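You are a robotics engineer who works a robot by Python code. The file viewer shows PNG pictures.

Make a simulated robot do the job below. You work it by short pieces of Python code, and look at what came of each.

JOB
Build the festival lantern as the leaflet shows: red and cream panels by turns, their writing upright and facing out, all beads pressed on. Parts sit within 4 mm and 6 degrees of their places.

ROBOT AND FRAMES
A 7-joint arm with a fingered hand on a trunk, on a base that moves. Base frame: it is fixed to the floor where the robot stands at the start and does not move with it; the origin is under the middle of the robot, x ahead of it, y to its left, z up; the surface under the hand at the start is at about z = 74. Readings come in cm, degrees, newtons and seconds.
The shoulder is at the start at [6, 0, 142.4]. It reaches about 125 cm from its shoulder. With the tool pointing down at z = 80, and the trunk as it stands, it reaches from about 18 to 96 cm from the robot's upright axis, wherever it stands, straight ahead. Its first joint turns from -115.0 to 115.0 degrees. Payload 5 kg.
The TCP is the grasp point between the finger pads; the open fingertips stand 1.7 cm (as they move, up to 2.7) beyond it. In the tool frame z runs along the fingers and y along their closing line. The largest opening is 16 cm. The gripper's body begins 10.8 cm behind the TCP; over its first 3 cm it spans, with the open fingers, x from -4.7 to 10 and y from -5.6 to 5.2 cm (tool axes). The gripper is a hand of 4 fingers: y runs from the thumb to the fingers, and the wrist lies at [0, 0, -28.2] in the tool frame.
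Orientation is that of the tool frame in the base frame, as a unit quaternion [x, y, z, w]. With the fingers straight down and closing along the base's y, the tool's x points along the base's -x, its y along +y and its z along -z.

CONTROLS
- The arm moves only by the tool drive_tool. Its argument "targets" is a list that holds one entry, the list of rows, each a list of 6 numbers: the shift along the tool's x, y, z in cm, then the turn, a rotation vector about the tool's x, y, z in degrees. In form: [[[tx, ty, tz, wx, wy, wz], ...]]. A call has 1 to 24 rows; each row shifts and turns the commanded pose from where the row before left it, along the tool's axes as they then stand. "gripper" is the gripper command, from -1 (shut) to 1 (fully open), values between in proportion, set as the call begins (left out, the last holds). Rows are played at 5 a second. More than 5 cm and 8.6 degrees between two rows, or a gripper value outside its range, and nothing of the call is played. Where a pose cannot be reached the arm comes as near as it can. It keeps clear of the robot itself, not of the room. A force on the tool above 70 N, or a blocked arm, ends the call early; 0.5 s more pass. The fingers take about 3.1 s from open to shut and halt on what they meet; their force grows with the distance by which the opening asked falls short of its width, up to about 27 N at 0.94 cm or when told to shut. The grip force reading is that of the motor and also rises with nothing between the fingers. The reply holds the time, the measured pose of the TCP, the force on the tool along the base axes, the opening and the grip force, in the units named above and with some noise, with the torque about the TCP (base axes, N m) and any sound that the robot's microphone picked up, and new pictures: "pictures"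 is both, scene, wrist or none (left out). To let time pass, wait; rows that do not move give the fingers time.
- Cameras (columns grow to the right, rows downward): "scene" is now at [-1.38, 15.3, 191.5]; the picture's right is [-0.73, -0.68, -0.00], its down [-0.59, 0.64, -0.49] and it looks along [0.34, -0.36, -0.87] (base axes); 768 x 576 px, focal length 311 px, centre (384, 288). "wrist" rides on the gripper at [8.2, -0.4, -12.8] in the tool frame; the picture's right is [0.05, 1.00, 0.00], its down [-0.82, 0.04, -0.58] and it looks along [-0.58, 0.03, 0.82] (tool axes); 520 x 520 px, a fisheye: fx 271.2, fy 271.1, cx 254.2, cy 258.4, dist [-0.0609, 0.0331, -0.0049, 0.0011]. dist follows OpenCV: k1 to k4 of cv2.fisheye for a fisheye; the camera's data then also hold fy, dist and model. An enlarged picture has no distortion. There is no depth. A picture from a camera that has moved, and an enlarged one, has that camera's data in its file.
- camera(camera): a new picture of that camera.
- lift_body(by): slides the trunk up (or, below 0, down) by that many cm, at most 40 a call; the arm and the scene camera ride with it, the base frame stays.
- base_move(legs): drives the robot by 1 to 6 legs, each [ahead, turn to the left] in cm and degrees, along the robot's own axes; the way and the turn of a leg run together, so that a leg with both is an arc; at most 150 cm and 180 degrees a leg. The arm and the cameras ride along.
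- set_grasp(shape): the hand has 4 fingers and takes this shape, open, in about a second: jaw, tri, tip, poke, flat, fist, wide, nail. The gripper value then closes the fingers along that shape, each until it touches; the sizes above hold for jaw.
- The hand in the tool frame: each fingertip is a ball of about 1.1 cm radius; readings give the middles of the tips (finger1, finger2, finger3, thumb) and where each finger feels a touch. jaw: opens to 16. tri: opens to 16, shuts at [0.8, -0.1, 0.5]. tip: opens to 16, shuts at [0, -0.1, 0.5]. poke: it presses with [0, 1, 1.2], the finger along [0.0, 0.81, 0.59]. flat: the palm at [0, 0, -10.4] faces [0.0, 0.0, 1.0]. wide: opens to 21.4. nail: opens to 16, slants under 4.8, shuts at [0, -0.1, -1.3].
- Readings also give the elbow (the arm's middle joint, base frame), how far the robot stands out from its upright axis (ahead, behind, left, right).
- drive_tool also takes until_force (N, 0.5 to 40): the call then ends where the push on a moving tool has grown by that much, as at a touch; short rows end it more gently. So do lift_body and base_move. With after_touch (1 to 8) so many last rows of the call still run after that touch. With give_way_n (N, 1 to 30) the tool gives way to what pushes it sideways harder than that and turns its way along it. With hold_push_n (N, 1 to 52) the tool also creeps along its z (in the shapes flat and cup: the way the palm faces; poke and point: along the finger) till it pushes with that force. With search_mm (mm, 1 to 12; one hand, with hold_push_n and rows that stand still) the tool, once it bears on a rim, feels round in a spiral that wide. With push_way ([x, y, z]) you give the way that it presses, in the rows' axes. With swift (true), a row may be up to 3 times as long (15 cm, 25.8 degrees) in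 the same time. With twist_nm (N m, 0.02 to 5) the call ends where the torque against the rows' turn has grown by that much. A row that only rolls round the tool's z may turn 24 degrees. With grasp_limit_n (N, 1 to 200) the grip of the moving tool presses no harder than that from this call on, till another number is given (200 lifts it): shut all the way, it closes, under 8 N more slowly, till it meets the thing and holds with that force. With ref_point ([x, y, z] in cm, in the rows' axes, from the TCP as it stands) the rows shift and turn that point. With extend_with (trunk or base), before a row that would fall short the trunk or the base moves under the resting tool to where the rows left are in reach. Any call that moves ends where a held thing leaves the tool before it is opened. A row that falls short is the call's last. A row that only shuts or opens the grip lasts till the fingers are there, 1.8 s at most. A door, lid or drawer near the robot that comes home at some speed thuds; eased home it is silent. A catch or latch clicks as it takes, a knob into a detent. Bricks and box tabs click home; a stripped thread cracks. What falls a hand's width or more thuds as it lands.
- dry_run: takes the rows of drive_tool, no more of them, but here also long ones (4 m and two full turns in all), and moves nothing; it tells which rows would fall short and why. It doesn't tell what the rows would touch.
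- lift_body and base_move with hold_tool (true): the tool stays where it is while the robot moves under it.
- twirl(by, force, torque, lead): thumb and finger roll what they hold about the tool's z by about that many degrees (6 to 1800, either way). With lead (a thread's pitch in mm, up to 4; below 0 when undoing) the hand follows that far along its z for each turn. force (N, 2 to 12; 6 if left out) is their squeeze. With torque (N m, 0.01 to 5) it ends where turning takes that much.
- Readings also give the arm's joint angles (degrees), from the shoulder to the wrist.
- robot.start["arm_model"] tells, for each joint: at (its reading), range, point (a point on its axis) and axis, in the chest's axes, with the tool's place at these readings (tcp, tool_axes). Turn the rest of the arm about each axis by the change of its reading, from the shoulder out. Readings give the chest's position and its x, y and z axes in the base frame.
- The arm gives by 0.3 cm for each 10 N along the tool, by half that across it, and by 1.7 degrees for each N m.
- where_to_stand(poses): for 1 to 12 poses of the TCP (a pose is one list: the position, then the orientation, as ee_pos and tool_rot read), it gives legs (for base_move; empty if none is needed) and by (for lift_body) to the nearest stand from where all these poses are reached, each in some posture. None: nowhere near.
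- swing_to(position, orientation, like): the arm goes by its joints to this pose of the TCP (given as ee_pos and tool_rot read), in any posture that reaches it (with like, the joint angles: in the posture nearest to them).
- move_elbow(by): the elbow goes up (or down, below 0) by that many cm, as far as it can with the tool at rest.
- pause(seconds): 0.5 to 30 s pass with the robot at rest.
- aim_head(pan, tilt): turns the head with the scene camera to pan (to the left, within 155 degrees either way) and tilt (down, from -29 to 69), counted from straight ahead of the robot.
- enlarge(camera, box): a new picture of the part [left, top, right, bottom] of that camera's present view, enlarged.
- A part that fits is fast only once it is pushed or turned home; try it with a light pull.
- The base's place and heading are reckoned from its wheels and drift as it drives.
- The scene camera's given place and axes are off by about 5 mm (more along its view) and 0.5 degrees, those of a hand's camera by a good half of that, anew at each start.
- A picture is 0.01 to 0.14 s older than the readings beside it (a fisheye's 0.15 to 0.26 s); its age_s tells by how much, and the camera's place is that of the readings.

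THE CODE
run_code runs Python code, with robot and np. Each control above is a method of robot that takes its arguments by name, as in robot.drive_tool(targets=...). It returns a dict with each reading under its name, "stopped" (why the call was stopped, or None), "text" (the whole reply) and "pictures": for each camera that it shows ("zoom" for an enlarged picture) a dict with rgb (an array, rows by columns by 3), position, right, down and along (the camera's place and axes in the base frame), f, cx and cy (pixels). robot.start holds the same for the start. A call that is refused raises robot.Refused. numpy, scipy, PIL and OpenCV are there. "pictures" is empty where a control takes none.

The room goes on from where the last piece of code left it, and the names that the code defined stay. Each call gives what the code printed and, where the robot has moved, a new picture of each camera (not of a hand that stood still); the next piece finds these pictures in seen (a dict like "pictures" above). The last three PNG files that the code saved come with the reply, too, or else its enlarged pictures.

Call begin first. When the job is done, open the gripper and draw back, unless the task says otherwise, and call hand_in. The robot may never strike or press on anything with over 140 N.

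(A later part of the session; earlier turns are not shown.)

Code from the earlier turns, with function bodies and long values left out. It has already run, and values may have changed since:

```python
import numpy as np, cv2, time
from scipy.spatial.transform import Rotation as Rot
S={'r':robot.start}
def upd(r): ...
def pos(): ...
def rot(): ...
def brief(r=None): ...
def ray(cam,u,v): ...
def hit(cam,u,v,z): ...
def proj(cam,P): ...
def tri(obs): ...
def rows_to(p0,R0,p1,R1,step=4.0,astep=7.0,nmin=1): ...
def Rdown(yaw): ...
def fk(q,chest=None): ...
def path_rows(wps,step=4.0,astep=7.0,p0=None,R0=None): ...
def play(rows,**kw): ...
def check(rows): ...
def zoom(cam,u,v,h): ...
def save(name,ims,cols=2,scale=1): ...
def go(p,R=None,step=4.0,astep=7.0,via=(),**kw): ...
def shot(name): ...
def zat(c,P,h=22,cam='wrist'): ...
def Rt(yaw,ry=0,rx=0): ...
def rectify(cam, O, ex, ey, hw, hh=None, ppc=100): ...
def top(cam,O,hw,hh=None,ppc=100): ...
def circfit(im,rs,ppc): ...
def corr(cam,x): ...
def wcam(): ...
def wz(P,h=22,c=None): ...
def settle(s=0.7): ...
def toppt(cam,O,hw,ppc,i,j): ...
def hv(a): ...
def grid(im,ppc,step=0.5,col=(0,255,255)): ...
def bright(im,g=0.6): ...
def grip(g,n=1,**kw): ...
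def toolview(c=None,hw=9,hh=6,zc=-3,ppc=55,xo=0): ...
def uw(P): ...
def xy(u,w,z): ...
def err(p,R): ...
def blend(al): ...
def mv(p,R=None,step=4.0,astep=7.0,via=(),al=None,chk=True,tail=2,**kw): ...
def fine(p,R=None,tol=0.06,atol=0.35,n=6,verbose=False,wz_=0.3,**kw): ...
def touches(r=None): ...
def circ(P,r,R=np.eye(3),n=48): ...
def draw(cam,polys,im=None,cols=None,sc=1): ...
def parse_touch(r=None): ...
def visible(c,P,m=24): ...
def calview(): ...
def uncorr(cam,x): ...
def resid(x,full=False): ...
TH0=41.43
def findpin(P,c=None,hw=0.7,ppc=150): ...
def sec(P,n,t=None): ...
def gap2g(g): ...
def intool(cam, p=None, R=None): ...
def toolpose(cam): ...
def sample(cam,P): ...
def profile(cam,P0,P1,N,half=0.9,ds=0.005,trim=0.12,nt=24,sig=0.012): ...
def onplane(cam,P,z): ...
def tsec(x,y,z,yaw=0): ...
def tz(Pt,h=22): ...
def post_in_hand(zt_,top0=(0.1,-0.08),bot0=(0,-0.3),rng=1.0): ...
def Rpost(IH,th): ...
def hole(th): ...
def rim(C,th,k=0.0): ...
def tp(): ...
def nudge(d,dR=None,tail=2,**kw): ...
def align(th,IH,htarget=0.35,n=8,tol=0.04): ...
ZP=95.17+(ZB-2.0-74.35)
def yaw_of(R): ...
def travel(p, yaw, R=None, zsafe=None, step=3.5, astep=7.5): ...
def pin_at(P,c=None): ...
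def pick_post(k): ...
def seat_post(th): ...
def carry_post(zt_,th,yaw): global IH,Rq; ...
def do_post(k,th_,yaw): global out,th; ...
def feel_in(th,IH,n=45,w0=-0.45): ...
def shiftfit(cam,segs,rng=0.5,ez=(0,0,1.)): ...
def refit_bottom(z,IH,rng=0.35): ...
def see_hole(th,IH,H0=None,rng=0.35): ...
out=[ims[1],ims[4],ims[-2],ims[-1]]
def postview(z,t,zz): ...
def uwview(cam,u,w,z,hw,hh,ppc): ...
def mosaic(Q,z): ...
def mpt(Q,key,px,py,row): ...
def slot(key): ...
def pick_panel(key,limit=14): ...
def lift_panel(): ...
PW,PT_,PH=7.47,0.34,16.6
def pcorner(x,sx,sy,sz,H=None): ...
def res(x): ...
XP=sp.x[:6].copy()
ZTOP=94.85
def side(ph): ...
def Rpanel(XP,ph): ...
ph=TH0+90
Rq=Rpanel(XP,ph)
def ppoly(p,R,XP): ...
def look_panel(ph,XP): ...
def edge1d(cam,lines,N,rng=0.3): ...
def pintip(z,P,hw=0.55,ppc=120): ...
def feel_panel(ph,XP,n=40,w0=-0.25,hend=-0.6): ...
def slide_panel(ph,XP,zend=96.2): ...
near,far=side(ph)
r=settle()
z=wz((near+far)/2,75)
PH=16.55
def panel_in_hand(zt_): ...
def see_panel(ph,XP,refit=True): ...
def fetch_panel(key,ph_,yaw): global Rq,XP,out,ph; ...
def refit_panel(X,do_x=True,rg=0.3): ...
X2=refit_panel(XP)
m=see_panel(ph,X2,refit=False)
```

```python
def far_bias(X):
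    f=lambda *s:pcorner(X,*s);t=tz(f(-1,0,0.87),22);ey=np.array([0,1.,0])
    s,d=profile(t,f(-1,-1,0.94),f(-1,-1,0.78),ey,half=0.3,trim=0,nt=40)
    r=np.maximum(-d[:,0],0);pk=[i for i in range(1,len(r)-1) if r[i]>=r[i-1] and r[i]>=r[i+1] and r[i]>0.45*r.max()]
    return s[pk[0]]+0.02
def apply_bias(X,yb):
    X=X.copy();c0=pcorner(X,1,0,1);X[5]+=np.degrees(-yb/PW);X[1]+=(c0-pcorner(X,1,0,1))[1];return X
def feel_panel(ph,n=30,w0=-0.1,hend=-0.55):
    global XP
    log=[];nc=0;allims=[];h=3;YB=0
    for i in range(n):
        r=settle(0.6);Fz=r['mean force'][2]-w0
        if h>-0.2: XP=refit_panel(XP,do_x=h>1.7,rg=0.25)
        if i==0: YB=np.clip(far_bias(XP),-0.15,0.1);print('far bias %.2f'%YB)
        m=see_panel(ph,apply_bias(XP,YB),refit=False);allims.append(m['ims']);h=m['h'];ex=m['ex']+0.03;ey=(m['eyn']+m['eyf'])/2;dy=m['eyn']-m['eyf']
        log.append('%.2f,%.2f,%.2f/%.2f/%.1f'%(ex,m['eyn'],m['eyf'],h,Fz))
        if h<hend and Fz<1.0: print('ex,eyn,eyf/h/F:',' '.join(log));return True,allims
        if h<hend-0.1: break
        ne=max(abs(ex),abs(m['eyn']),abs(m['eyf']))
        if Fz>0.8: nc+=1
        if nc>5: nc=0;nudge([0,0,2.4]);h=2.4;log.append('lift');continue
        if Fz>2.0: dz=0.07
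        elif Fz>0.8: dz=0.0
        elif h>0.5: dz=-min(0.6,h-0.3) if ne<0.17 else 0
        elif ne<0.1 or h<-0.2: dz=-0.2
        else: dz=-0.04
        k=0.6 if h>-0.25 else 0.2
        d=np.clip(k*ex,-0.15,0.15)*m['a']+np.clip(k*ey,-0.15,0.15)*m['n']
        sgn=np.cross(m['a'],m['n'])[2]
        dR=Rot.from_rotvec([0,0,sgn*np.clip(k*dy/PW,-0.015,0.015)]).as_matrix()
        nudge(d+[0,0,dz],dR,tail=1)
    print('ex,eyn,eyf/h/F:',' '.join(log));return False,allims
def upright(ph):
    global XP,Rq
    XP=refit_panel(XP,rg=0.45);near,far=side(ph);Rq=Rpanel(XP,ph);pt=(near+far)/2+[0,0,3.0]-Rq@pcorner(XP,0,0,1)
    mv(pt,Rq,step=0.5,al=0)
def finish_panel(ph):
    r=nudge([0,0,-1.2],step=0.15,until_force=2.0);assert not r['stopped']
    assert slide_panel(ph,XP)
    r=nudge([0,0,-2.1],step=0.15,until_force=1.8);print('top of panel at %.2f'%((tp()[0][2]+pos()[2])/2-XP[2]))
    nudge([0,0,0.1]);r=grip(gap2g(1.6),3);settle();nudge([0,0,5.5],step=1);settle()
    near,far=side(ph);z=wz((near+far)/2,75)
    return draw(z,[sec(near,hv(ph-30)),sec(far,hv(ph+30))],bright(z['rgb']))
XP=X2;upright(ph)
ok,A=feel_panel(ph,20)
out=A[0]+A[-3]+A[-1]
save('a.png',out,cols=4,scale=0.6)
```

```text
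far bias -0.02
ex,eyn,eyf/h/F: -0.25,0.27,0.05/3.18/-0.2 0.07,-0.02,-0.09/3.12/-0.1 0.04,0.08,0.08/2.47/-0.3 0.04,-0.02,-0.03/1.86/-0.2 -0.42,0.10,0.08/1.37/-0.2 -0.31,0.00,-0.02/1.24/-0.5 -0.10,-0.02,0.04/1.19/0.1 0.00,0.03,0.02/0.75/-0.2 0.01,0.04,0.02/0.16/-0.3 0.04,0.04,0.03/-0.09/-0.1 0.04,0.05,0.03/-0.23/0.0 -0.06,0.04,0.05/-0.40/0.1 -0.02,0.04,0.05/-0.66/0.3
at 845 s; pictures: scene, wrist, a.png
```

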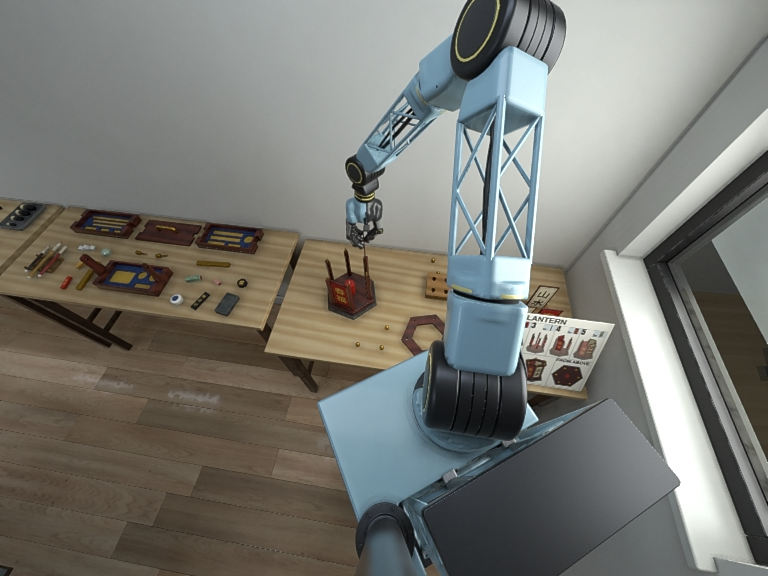

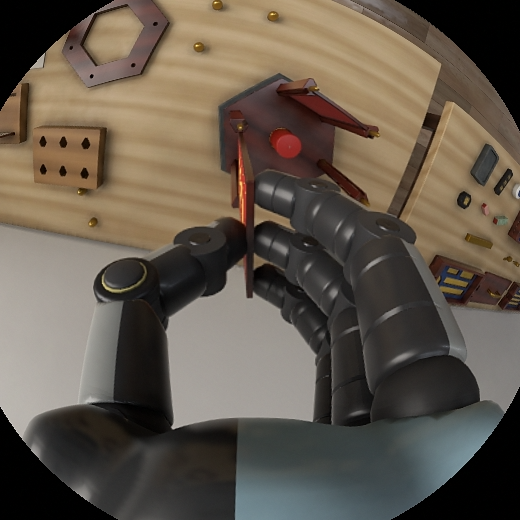

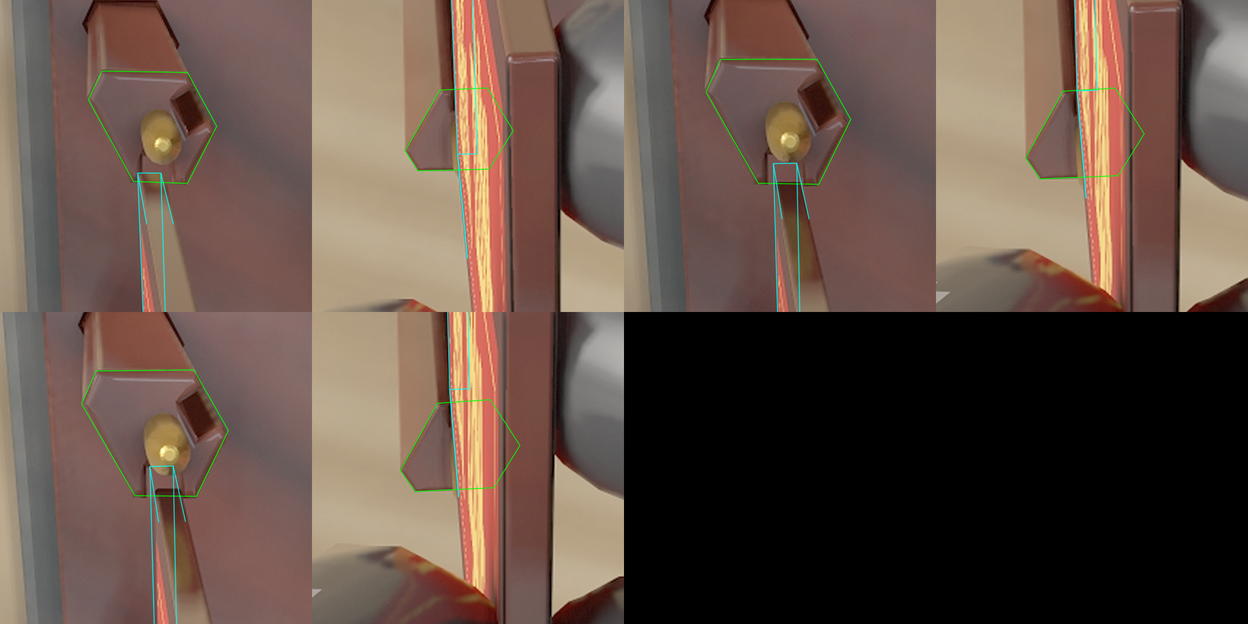

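```python
m=see_panel(ph,XP,refit=False);print(m['txt'],XP,S['r']['mean force'],S['r']['wrist_torque'])
near,far=side(ph)
zn=wz(near,16);zf=wz(far,16)
sc=robot.camera(camera='scene')['pictures']['scene']
u,v=proj(sc,(near+far)/2)[0];zs=zoom('scene',u,v,24)
save('a.png',[draw(zn,[sec(near,hv(ph-30))],bright(zn['rgb'])),draw(zf,[sec(far,hv(ph+30))],bright(zf['rgb']))]);save('b.png',[bright(zs['rgb'])],scale=0.7)
```

```text
ex -0.05 eyn 0.04 eyf 0.03 h -0.66 (dz 0.23) | refit 0.00 0.00 span 8.65 [-0.015 -0.056 -0.258  4.591  1.056 -2.973] [-0.07, 0.04, 0.19] [-0.02, -0.03, 0.01]
at 845 s; pictures: a.png, b.png
```

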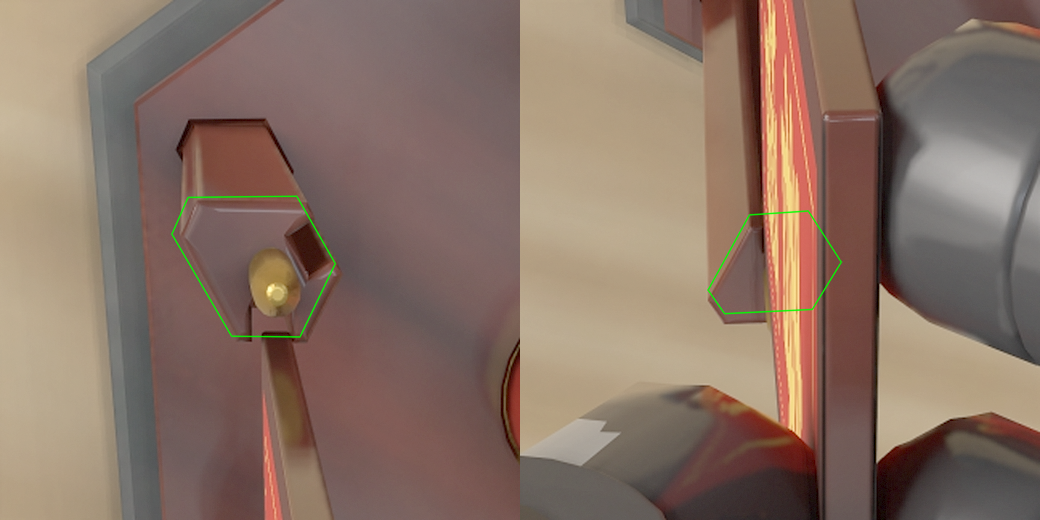

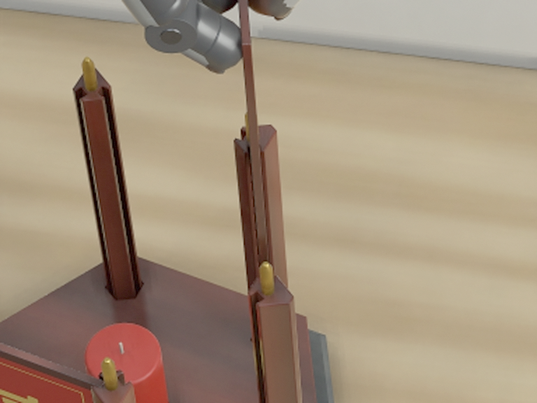

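```python
XP[4]=-0.6
for i in range(3):
    nudge(0.13*m['a']);settle(0.6);m=see_panel(ph,XP,refit=False);print(m['txt'],S['r']['mean force'])
save('a.png',m['ims'],scale=0.8)
```

```text
ex 0.34 eyn 0.08 eyf 0.03 h -0.40 (dz 0.03) | refit 0.00 0.00 span 8.64 [-0.07, -0.08, -0.05]
ex 0.19 eyn 0.06 eyf 0.01 h -0.56 (dz 0.03) | refit 0.00 0.00 span 8.48 [-0.03, -0.09, -0.03]
ex 0.11 eyn 0.05 eyf 0.00 h -0.49 (dz 0.02) | refit 0.00 0.00 span 8.48 [0.14, 0.21, -0.09]
at 849 s; pictures: scene, wrist, a.png
```

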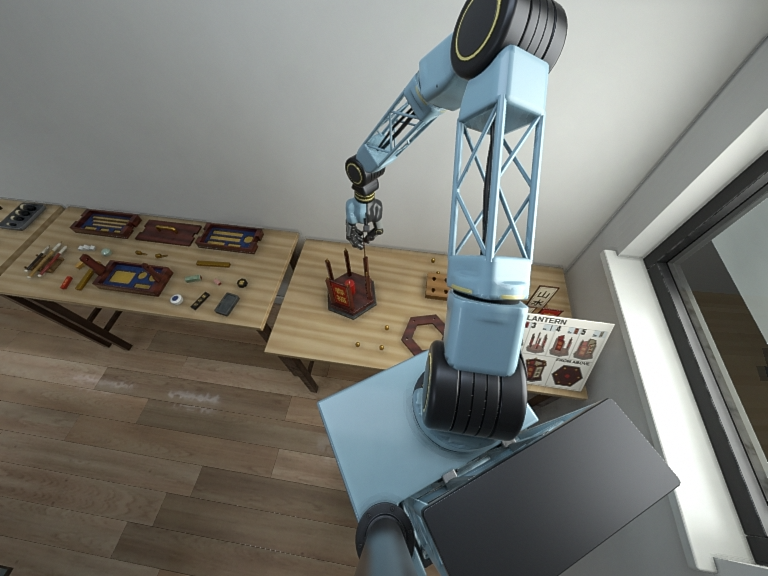

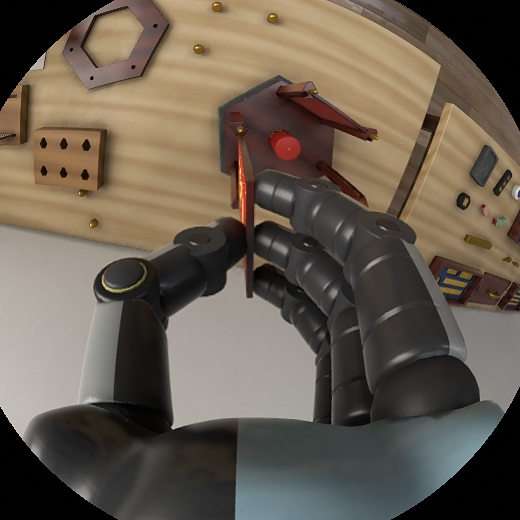

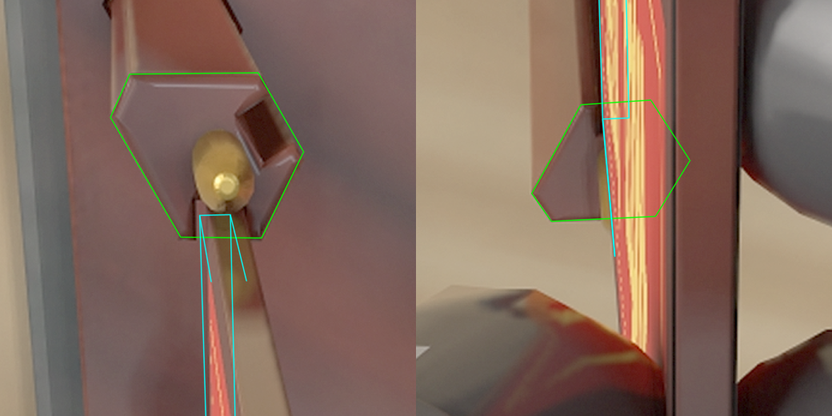

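```python
nudge(0.05*m['a'])
imf=finish_panel(ph)
save('b.png',[imf],scale=0.8)
fetch_panel(('F',0),TH0-30,TH0+60)
```

```text
[67.59, -6.8, 103.99] top off [-0.011 -0.12 ] [-0.2, -0.11, 0.01] [-0.01, -0.01, -0.03]
[67.74, -6.94, 100.03] top off [-0.066 -0.083] [-0.08, -0.01, -0.17] [-0.02, 0.02, 0.02]
[67.55, -6.88, 96.24] top off [-0.186 -0.039] [0.67, -0.01, -0.2] [0.01, -0.02, 0.02]
STOPPED stopped in row 14: the force on the tool changed by as much as was asked; the commanded pose now lies on the row's line, as far along as the tool got
top of panel at 94.76
t 887.2 pos [23.17, -62.41, 90.94] rot [0.883, 0.469, -0.001, 0.0] F [-0.2, -0.2, 0.4] T [0.0, -0.04, -0.06] gap 0.14 gf 14.1 stop None
[[3.05, 0.19, 0.62], [-0.02, 0.18, 0.58], [-2.97, 0.19, 0.63], [0.07, -0.21, 0.3]] [[3.03, 1.0, 0.62], [-0.05, 1.01, 0.66], [-2.99, 0.97, 0.54], [0.0, -1.16, 0.35]] [0.03, 0.07, -0.13]
t 890.2 pos [23.31, -62.66, 95.81] rot [0.883, 0.469, -0.001, 0.0] F [-0.6, -0.3, -0.2] T [0.01, 0.0, -0.04] gap 0.09 gf 14.1 stop None
[[2.98, 0.19, 0.48], [0.04, 0.24, 0.5], [-2.99, 0.25, 0.5], [-0.06, -0.23, 0.47]]
panel in hand [-0.16   0.109 -0.43   6.056  0.658 -0.122]
[34.0, 64.9, 58.4, 89.4, -56.9, 67.2, -152.5]
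ex -0.05 eyn -0.04 eyf -0.22 h 2.91 (dz -0.00) | refit 0.06 0.15 span 8.43
at 908 s; pictures: scene, wrist, b.png, a.png
```

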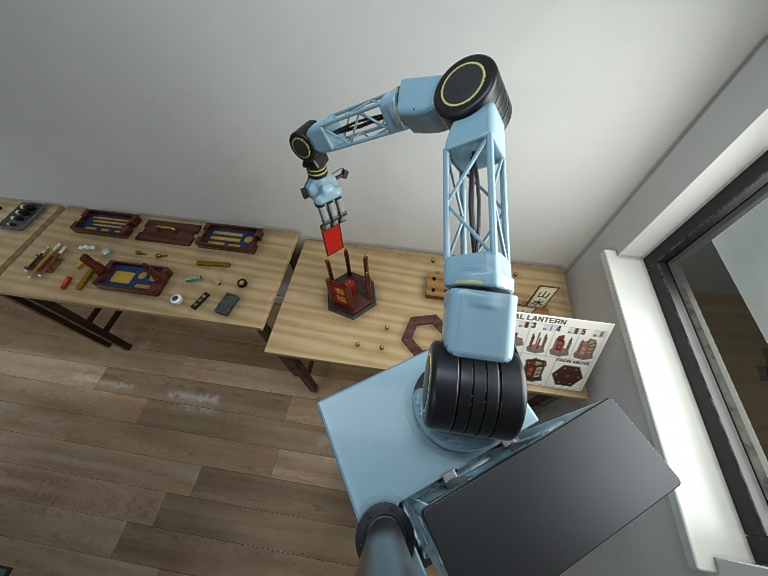

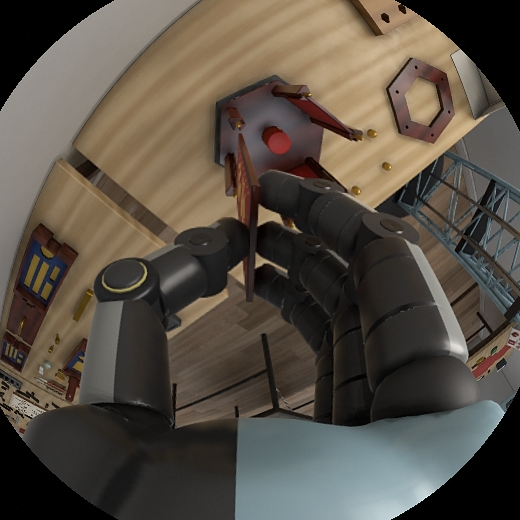

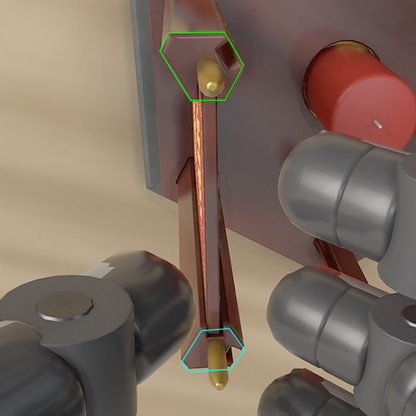

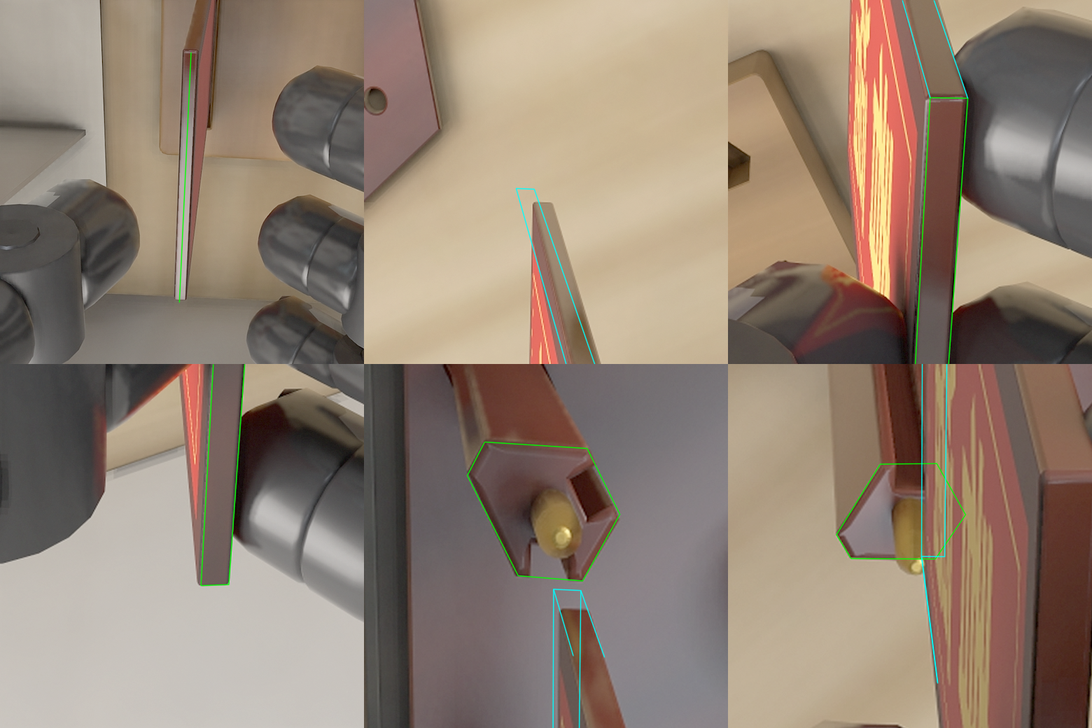

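```python
XP[3]-=0.9;XP[4]-=0.8
upright(ph);settle(0.8);XP=refit_panel(XP);YB=far_bias(XP);print(XP,YB)
m=see_panel(ph,apply_bias(XP,YB),refit=False);print(m['txt']);save('a.png',m['ims'],scale=0.8)
```

```text
[-0.11   0.079 -0.43   5.297 -0.281 -0.593] -0.014999999999999753
ex 0.01 eyn 0.13 eyf 0.10 h 3.12 (dz -0.02) | refit 0.00 0.00 span 8.46
at 909 s; pictures: scene, wrist, a.png
```

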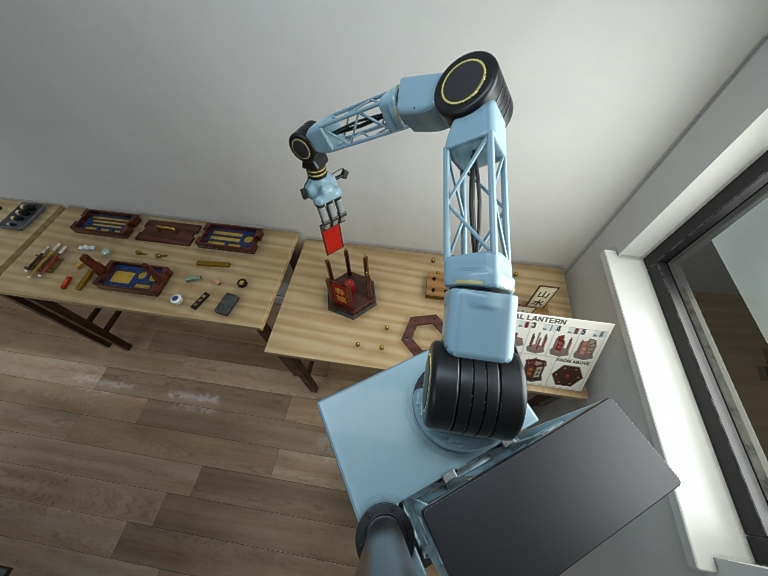

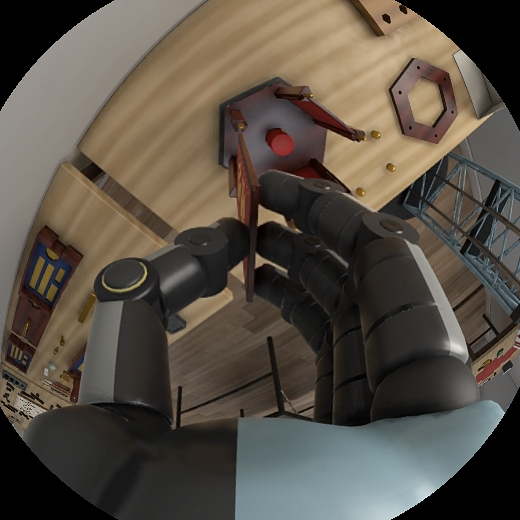

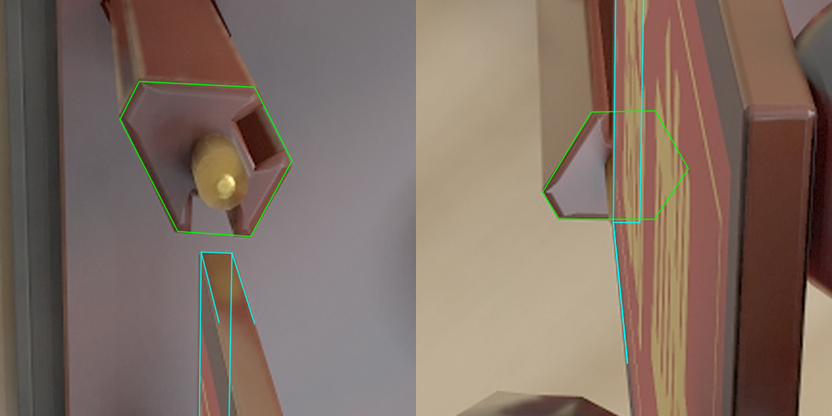

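```python
def feel_panel(ph,n=30,w0=-0.1,hend=-0.55):
    global XP
    log=[];nc=0;allims=[];h=3;YB=0
    for i in range(n):
        r=settle(0.6);Fz=r['mean force'][2]-w0
        if h>-0.2: XP=refit_panel(XP,do_x=False,rg=0.16)
        if i==0: YB=np.clip(far_bias(XP),-0.15,0.1);print('far bias %.2f'%YB)
        m=see_panel(ph,apply_bias(XP,YB),refit=False);allims.append(m['ims']);h=m['h'];ex=m['ex']+0.03;ey=(m['eyn']+m['eyf'])/2;dy=m['eyn']-m['eyf']
        log.append('%.2f,%.2f,%.2f/%.2f/%.1f'%(ex,m['eyn'],m['eyf'],h,Fz))
        ne=max(abs(ex),abs(m['eyn']),abs(m['eyf']))
        if h<hend and Fz<1.0: print('ex,eyn,eyf/h/F:',' '.join(log),m['txt'][-10:]);return ne<0.2 and float(m['txt'][-4:])<8.62,allims
        if h<hend-0.1: break
        if Fz>0.8: nc+=1
        if nc>5: nudge([0,0,3.0]);log.append('lift');break
        if Fz>2.0: dz=0.07
        elif Fz>0.8: dz=0.0
        elif h>0.5: dz=-min(0.6,h-0.3) if ne<0.17 else 0
        elif ne<0.1 or h<-0.2: dz=-0.2
        else: dz=-0.04
        k=0.6 if h>-0.25 else 0.2
        d=np.clip(k*ex,-0.15,0.15)*m['a']+np.clip(k*ey,-0.15,0.15)*m['n']
        sgn=np.cross(m['a'],m['n'])[2]
        dR=Rot.from_rotvec([0,0,sgn*np.clip(k*dy/PW,-0.015,0.015)]).as_matrix()
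        nudge(d+[0,0,dz],dR,tail=1)
    print('ex,eyn,eyf/h/F:',' '.join(log));return False,allims
def insert_panel():
    out=[]
    try:
        ok,A=feel_panel(ph,24);out=A[-1]
        if ok: out=out+[finish_panel(ph)]
    finally: save('b.png',out,cols=3,scale=0.6)
    return ok
print(insert_panel())
```

```text
far bias -0.01
ex,eyn,eyf/h/F: 0.04,0.12,0.09/3.12/0.4 0.10,0.03,0.06/2.46/-0.1 0.18,-0.03,-0.01/1.75/-0.0 -0.07,-0.03,-0.00/1.87/-0.1 -0.07,0.02,0.04/1.24/0.1 -0.03,-0.03,-0.01/0.78/0.1 -0.07,-0.03,-0.01/0.22/-0.0 -0.11,0.10,0.06/-0.10/0.0 -0.07,0.02,-0.08/-0.00/0.3 0.05,-0.03,-0.07/-0.15/-0.1 0.07,-0.06,-0.02/-0.41/-0.2 0.05,-0.03,-0.02/-0.63/0.0  span 8.43
[77.25, 1.4, 104.17] top off [-0.105  0.043] [0.22, 0.16, -0.32] [0.0, 0.01, -0.01]
[77.22, 1.32, 100.09] top off [ 0.061 -0.016] [0.4, -0.1, -0.01] [-0.01, 0.0, 0.04]
[77.07, 1.14, 96.3] top off [-0.091 -0.107] [0.04, 0.12, -0.41] [-0.03, 0.0, 0.01]
STOPPED stopped in row 16: the force on the tool changed by as much as was asked; the commanded pose now lies on the row's line, as far along as the tool got
top of panel at 94.72
True
at 944 s; pictures: scene, wrist, b.png
```

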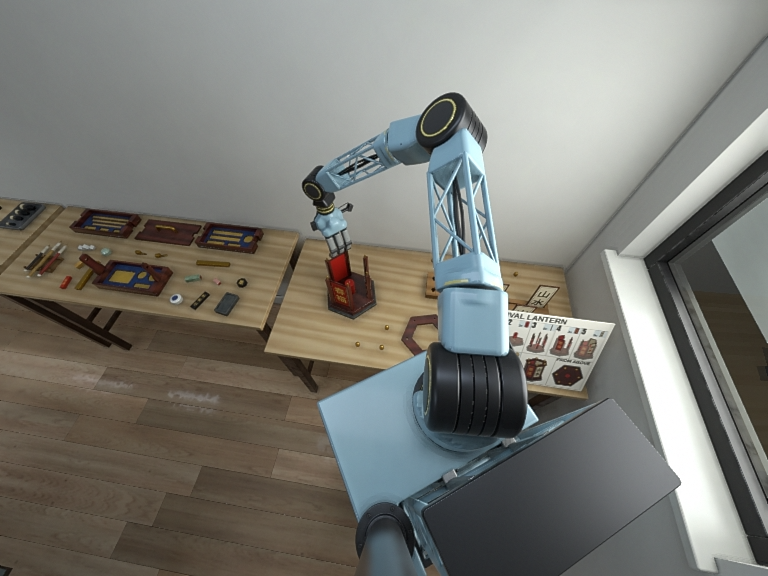

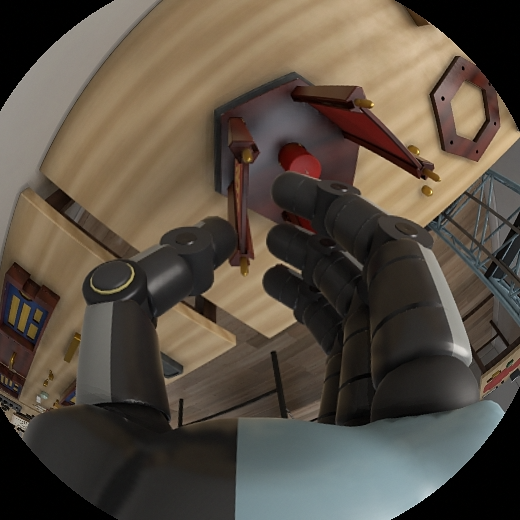

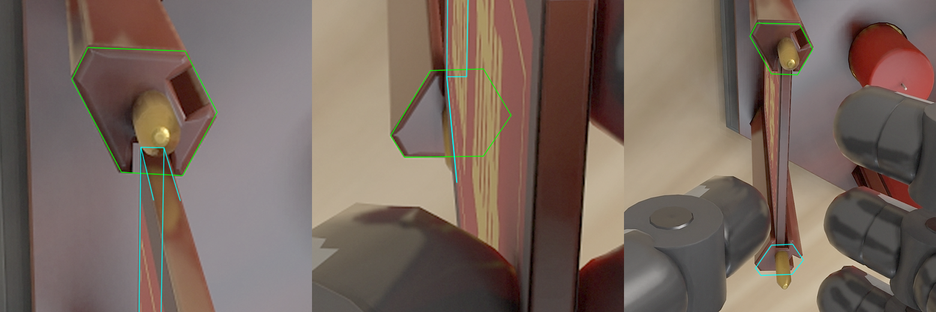

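```python
def panel_in_hand(zt_):
    X=np.array([0,-0.05,zt_,4.8,0,0.]);f=lambda *s:pcorner(X,*s)
    ta=tz([3.7,-1.3,zt_+PH-1],24);tc=tz([2.7,-0.2,zt_],24);td=tz([-3.2,-0.3,zt_],22)
    ey=np.array([0,1.,0]);ex=np.array([1.,0,0])
    for it,rg in enumerate((1.0,0.4,0.15)):
        ynt=edge1d(tc,[(f(.95,-1,0),f(.5,-1,0),'any'),(f(.95,1,0),f(.5,1,0),'any')],ey,min(rg,0.4))+f(.72,0,0)[1]
        yft=edge1d(td,[(f(-.98,-1,0),f(-.7,-1,0),'any'),(f(-.98,1,0),f(-.88,1,0),'any')],ey,min(rg,0.4))+f(-.88,0,0)[1]
        s,d=profile(ta,f(1,1,.8),f(1,1,.7),ey,half=rg,trim=0,nt=30);r=np.maximum(d[:,1],0)
        pk=[i for i in range(1,len(r)-1) if r[i]>=r[i-1] and r[i]>=r[i+1] and r[i]>max(0.15*r.max(),1.2)]
        ynb=s[pk[-1]]+f(1,0,.75)[1]
        rz=(ynt-yft)/(0.8*PW);X[1]=ynt-rz*0.36*PW;X[5]=np.degrees(rz);X[3]+=-np.degrees((ynb-f(1,0,.75)[1])/(0.75*PH))
        X[0]+=edge1d(td,[(f(-1,-.7,0),f(-1,.7,0),'any')],ex,0.4)
        X[4]+=np.degrees(edge1d(ta,[(f(1,-.7,1),f(1,.7,1),'up')],ex,0.6)/PH)
    polys=[np.array([f(1,-1,0),f(1,1,0),f(-1,1,0),f(-1,-1,0),f(1,-1,0)]),np.array([f(1,-1,0),f(1,-1,1),f(1,1,1),f(1,1,0)])]
    print('panel in hand',X)
    return X,[draw(t,polys,bright(t['rgb'])) for t in (ta,td)]
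def fetch_panel(key,ph_,yaw):
    global XP,ph,Rq,out
    ph=ph_;out=[]
    try:
        nudge([0,0,4],step=2);upd(robot.move_elbow(by=15));blend(0.7)
        zt_,im0=pick_panel(key)
        t=S['r']['touch'];assert t[3] is not None and sum(x is not None for x in t)>=3
        nudge([0,0,1.0],step=0.3);r=nudge([0,0,4],step=0.7);brief()
        nudge([0,0,20.5],step=2.5)
        travel([55,-17,116.5],-60,zsafe=116.5);r=settle()
        XP,ims=panel_in_hand(zt_);out+=ims
        assert abs(XP[3]-4.5)<4 and abs(XP[4])<2 and abs(XP[5])<5
        near,far=side(ph);Rq=Rpanel(XP,ph);pt=(near+far)/2+[0,0,3.3]-Rq@pcorner(XP,0,0,1)
        travel(pt+[0,0,2],yaw,Rq,zsafe=117);mv(pt,Rq,step=1);fine(pt,Rq,tol=0.12);settle();print(S['r']['joint angles'])
        upright(ph);settle(0.8);XP=refit_panel(XP);YB=far_bias(XP);print(XP,YB)
        m=see_panel(ph,apply_bias(XP,YB),refit=False);print(m['txt']);out+=m['ims']
    finally: save('a.png',out,cols=4,scale=0.65)
fetch_panel(('F',1),TH0+150,TH0+240-360)
```

```text
t 965.8 pos [28.53, -54.6, 90.95] rot [0.884, 0.468, 0.002, -0.002] F [-0.3, -0.4, 0.0] T [-0.01, 0.01, -0.02] gap 0.05 gf 14.1 stop None
[[2.96, 0.23, 0.58], [0.05, 0.17, 0.57], [-3.0, 0.19, 0.6], [-0.04, -0.25, 0.4]] [[2.96, 1.08, 0.54], [-0.06, 1.02, 0.58], [-2.94, 1.05, 0.59], [0.02, -1.25, 0.39]] [0.32, 0.13, 0.01]
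t 969.0 pos [28.51, -54.6, 95.84] rot [0.883, 0.469, -0.001, -0.001] F [0.1, -0.6, 0.0] T [-0.04, -0.02, -0.01] gap 0.05 gf 13.9 stop None
panel in hand [-0.225 -0.272 -0.289  1.247  0.    -6.214]
Traceback (most recent call last):
  File "code81", line 35, in <module>
    fetch_panel(('F',1),TH0+150,TH0+240-360)
    ~~~~~~~~~~~^^^^^^^^^^^^^^^^^^^^^^^^^^^^^
  File "code81", line 29, in fetch_panel
    assert abs(XP[3]-4.5)<4 and abs(XP[4])<2 and abs(XP[5])<5
           ^^^^^^^^^^^^^^^^^^^^^^^^^^^^^^^^^^^^^^^^^^^^^^^^^^
AssertionError
at 976 s; pictures: scene, wrist, a.png
```

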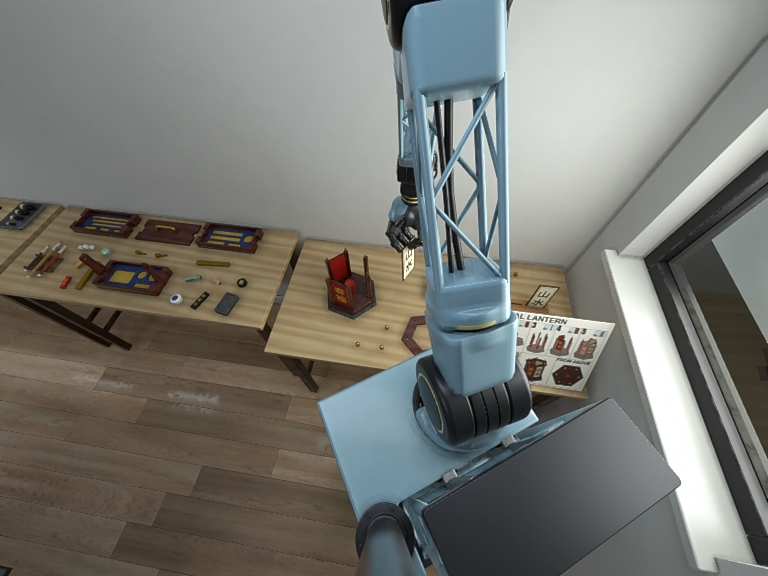

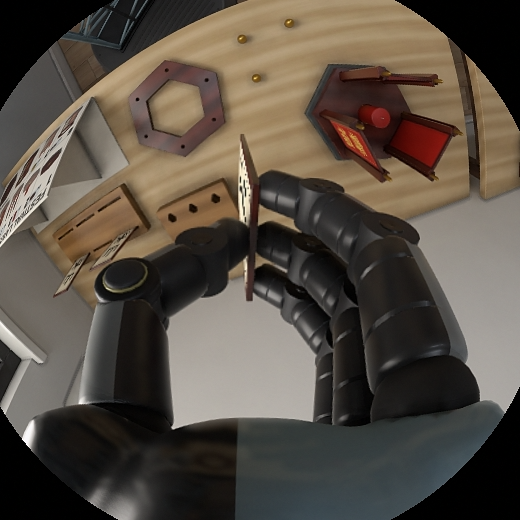

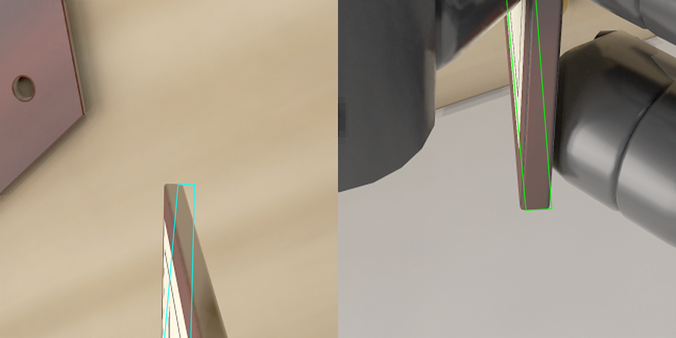

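```python
def panel_in_hand(zt_):
    ts=np.array([[t[1] for t in settle(0.5)['touch'][:3]] for i in range(4)]).mean(0)
    X=np.array([0,ts.mean()-0.12,zt_,4.8,0,np.degrees((ts[0]-ts[2])/6.05)]);f=lambda *s:pcorner(X,*s);print('seed',X)
    ta=tz([3.7,-1.3,zt_+PH-1],24);tc=tz([2.7,-0.2,zt_],24);td=tz([-3.2,-0.3,zt_],22)
    ey=np.array([0,1.,0]);ex=np.array([1.,0,0])
    for it,rg in enumerate((1.0,0.4,0.15)):
        r_=0.12 if it==0 else 0.04
        X[0]+=edge1d(td,[(f(-1,-.7,0),f(-1,.7,0),'any')],ex,0.4)
        ynt=edge1d(tc,[(f(.95,-1,0),f(.5,-1,0),'any'),(f(.95,1,0),f(.5,1,0),'any')],ey,r_)+f(.72,0,0)[1]
        yft=edge1d(td,[(f(-.98,-1,0),f(-.88,-1,0),'any'),(f(-.98,1,0),f(-.88,1,0),'any')],ey,r_)+f(-.93,0,0)[1]
        s,d=profile(ta,f(1,1,.8),f(1,1,.7),ey,half=rg,trim=0,nt=30);r=np.maximum(d[:,1],0)
        pk=[i for i in range(1,len(r)-1) if r[i]>=r[i-1] and r[i]>=r[i+1] and r[i]>max(0.1*r.max(),1.2)]
        ynb=s[pk[-1]]+f(1,0,.75)[1]
        rz=(ynt-yft)/(0.825*PW);X[1]=ynt-rz*0.36*PW;X[5]=np.degrees(rz);X[3]+=-np.degrees((ynb-f(1,0,.75)[1])/(0.75*PH))
        if it: X[4]+=np.degrees(edge1d(ta,[(f(1,-.7,1),f(1,.7,1),'up')],ex,0.6)/PH)
    polys=[np.array([f(1,-1,0),f(1,1,0),f(-1,1,0),f(-1,-1,0),f(1,-1,0)]),np.array([f(1,-1,0),f(1,-1,1),f(1,1,1),f(1,1,0)])]
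    print('panel in hand',X)
    return X,[draw(t,polys,bright(t['rgb'])) for t in (ta,td)]
def refit_panel(X,do_x=True,rg=0.3):
    X=X.copy();f=lambda *s:pcorner(X,*s)
    ta=tz(f(1,0,0.92),22);tc=tz([2.7,-0.2,X[2]],24);td=tz([-3.2,-0.3,X[2]],22)
    ey=np.array([0,1.,0]);ex=np.array([1.,0,0])
    for it in range(2):
        r_=0.08 if it==0 else 0.02
        ynt=edge1d(tc,[(f(.95,-1,0),f(.5,-1,0),'any'),(f(.95,1,0),f(.5,1,0),'any')],ey,r_)+f(.72,0,0)[1]
        yft=edge1d(td,[(f(-.98,-1,0),f(-.88,-1,0),'any'),(f(-.98,1,0),f(-.88,1,0),'any')],ey,r_)+f(-.93,0,0)[1]
        ynb=edge1d(ta,[(f(1,-1,.98),f(1,-1,.85),'any'),(f(1,1,.98),f(1,1,.85),'any'),(f(1,1,.85),f(1,1,.7),'any')],ey,min(rg,0.2) if it==0 else 0.04)+f(1,0,.88)[1]
        rz=(ynt-yft)/(0.825*PW);y0=ynt-rz*0.36*PW
        X[1]=y0;X[5]=np.degrees(rz);X[3]+=-np.degrees((ynb-f(1,0,.88)[1])/(0.88*PH))
        if do_x:
            X[0]+=edge1d(td,[(f(-1,-.7,0),f(-1,.7,0),'any')],ex,0.15)
            s,d=profile(ta,f(1,-.7,1),f(1,.7,1),ex,half=0.4 if it==0 else 0.06,trim=0,nt=20,sig=0.02)
            y=d[:,2]-0.5*d[:,0]-0.5*d[:,1];X[4]+=np.degrees(s[np.argmax(y+0.15*np.abs(d[:,1]))]/PH)
    return X
def to_hover(zt_,yaw):
    global XP,Rq,out
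    out=[]
    try:
        XP,ims=panel_in_hand(zt_);out+=ims
        assert abs(XP[3]-4.5)<3 and abs(XP[4])<2 and abs(XP[5])<5
        near,far=side(ph);Rq=Rpanel(XP,ph);pt=(near+far)/2+[0,0,3.3]-Rq@pcorner(XP,0,0,1)
        travel(pt+[0,0,2],yaw,Rq,zsafe=117);mv(pt,Rq,step=1);fine(pt,Rq,tol=0.12);settle();print(S['r']['joint angles'])
        upright(ph);settle(0.8);XP=refit_panel(XP);YB=far_bias(XP);print(XP,YB)
        m=see_panel(ph,apply_bias(XP,YB),refit=False);print(m['txt']);out+=m['ims']
    finally: save('a.png',out,cols=4,scale=0.65)
def fetch_panel(key,ph_,yaw):
    global ph
    ph=ph_
    nudge([0,0,4],step=2);upd(robot.move_elbow(by=15));blend(0.7)
    zt_,im0=pick_panel(key)
    t=S['r']['touch'];assert all(x is not None for x in t)
    nudge([0,0,1.0],step=0.3);r=nudge([0,0,4],step=0.7);brief()
    nudge([0,0,20.5],step=2.5)
    travel([55,-17,116.5],-60,zsafe=116.5);r=settle()
    to_hover(zt_,yaw)
to_hover(-0.289,TH0+240-360)
```

```text
seed [ 0.     0.047 -0.289  4.8    0.    -1.444]
panel in hand [-0.19   0.085 -0.289  4.692 -0.242 -0.241]
[-11.2, 33.5, -15.6, 121.5, 25.5, 23.4, -35.9]
[-0.18   0.053 -0.289  4.452 -0.017 -0.533] -0.024999999999999762
ex 0.03 eyn 0.06 eyf 0.03 h 3.12 (dz -0.02) | refit 0.00 0.00 span 8.49
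at 988 s; pictures: scene, wrist, a.png
```

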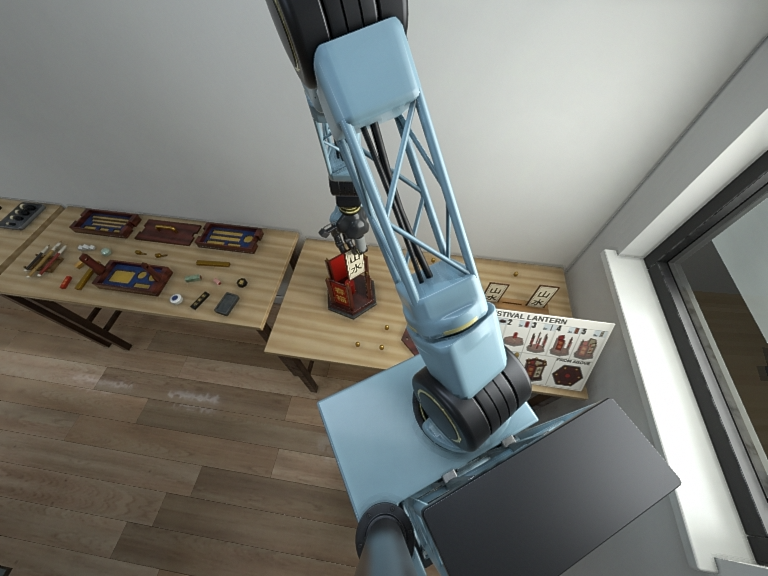

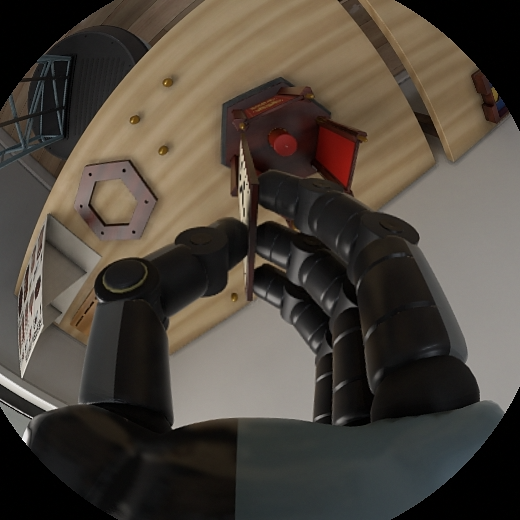

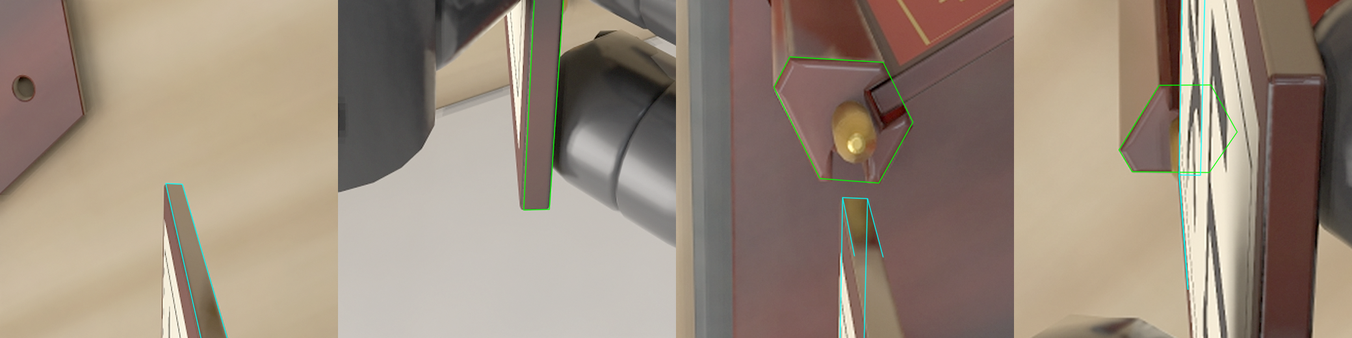

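```python
if insert_panel(): fetch_panel(('B',2),TH0+270,TH0)
```

```text
far bias -0.03
ex,eyn,eyf/h/F: 0.04,0.06,0.04/3.12/-0.2 0.07,0.03,0.03/2.45/-0.4 0.04,-0.05,-0.05/1.72/-0.3 0.08,0.00,-0.00/1.28/-0.1 -0.09,0.02,0.01/0.68/-0.2 -0.04,-0.01,-0.02/0.31/0.4 -0.05,-0.03,-0.04/0.08/-0.1 -0.04,0.10,0.16/-0.26/-0.1 0.01,0.00,0.07/-0.55/0.3 -0.02,-0.01,0.05/-0.55/0.2  span 8.56
[62.79, -1.42, 104.02] top off [-0.002 -0.134] [-0.18, 0.0, 0.05] [0.02, 0.01, 0.02]
[62.65, -1.4, 100.09] top off [-0.16   0.163] [-0.02, 0.12, -0.24] [-0.01, 0.01, -0.01]
[62.6, -1.21, 96.18] top off [0.014 0.128] [0.4, -0.21, 0.11] [-0.05, -0.06, 0.01]
STOPPED stopped in row 14: the force on the tool changed by as much as was asked; the commanded pose now lies on the row's line, as far along as the tool got
top of panel at 94.68
t 1043.3 pos [40.87, -51.7, 90.73] rot [0.884, 0.467, 0.002, -0.002] F [0.5, 0.7, 0.1] T [0.0, -0.05, -0.03] gap 0.02 gf 13.8 stop None
[[2.94, -0.01, 0.68], [0.02, 0.11, 0.6], [-3.14, 0.21, 0.56], [0.06, -0.33, 0.4]] [[2.95, 0.88, 0.67], [-0.02, 0.87, 0.56], [-3.0, 1.05, 0.54], [-0.05, -1.3, 0.4]] [0.33, 0.22, -0.14]
t 1046.3 pos [40.83, -51.67, 95.74] rot [0.884, 0.467, 0.001, -0.003] F [0.7, 0.9, -0.1] T [-0.01, 0.01, -0.02] gap 0.02 gf 13.7 stop None
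seed [ 0.    -0.021 -0.506  4.8    0.    -1.681]
panel in hand [ 0.195  0.031 -0.506  4.007 -0.762 -1.744]
[18.6, 46.1, 18.7, 95.6, -15.7, 44.2, -123.1]
[ 0.205  0.008 -0.506  3.952 -1.125 -1.599] -0.0649999999999998
ex 0.10 eyn 0.06 eyf 0.11 h 2.85 (dz -0.01) | refit 0.00 0.00 span 8.42
at 1067 s; pictures: scene, wrist, b.png, a.png
```

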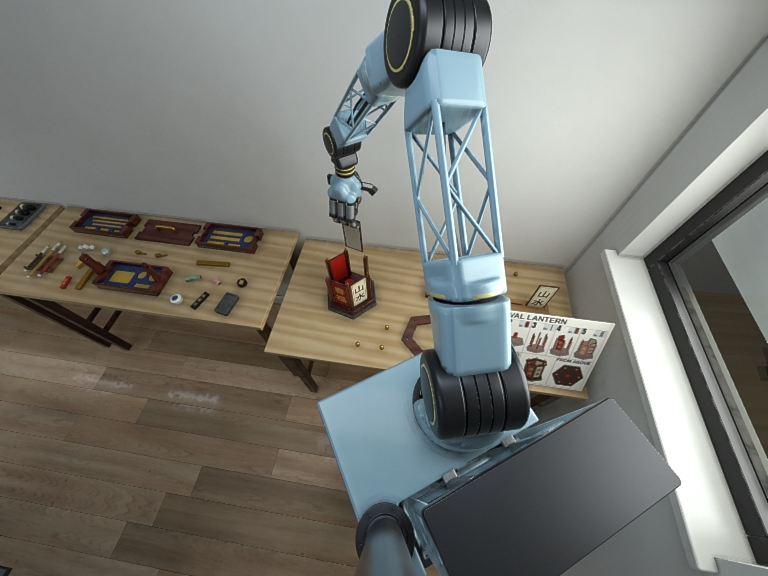

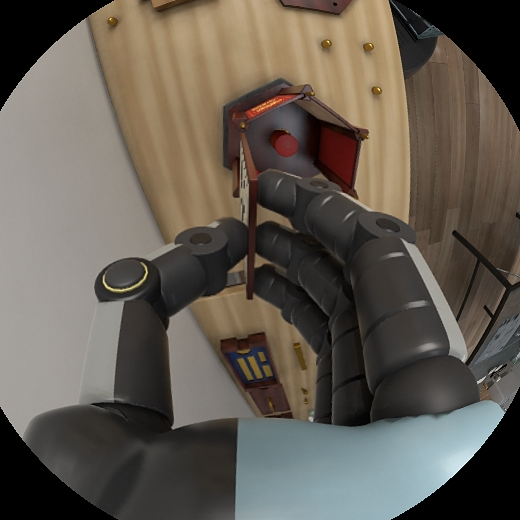

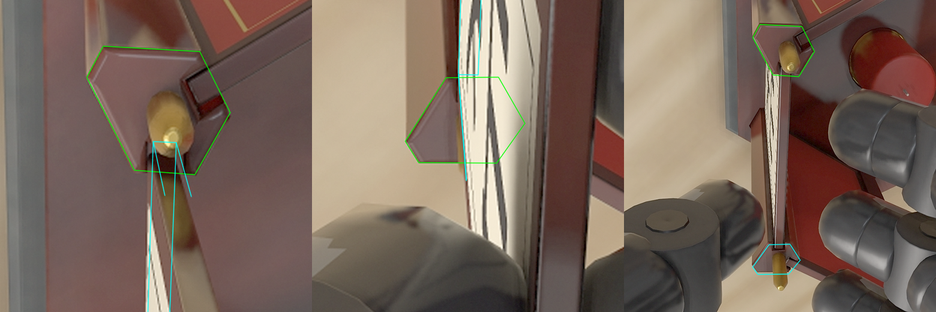

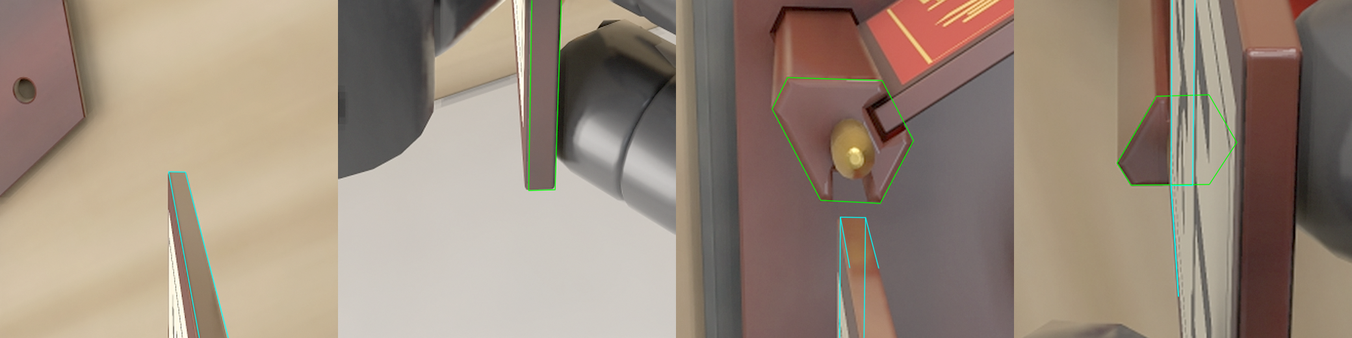

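```python
if insert_panel(): fetch_panel(('B',0),TH0+30,TH0+120-360)
```

```text
far bias -0.05
ex,eyn,eyf/h/F: 0.13,0.05,0.09/2.85/-0.2 0.08,0.01,0.08/2.32/-0.1 0.14,-0.17,-0.22/1.80/0.1 -0.04,0.07,-0.05/1.71/-0.4 -0.01,0.01,-0.05/1.14/-0.4 0.01,-0.05,-0.04/0.45/-0.2 -0.03,-0.04,-0.00/0.37/0.0 0.02,-0.01,-0.01/0.17/0.3 0.09,-0.05,-0.01/0.10/0.3 -0.04,0.04,-0.02/-0.14/-0.1 0.07,0.03,-0.11/-0.54/-0.2 0.05,0.06,-0.04/-0.62/-0.1  span 8.62
at 1082 s; pictures: scene, wrist, b.png
```

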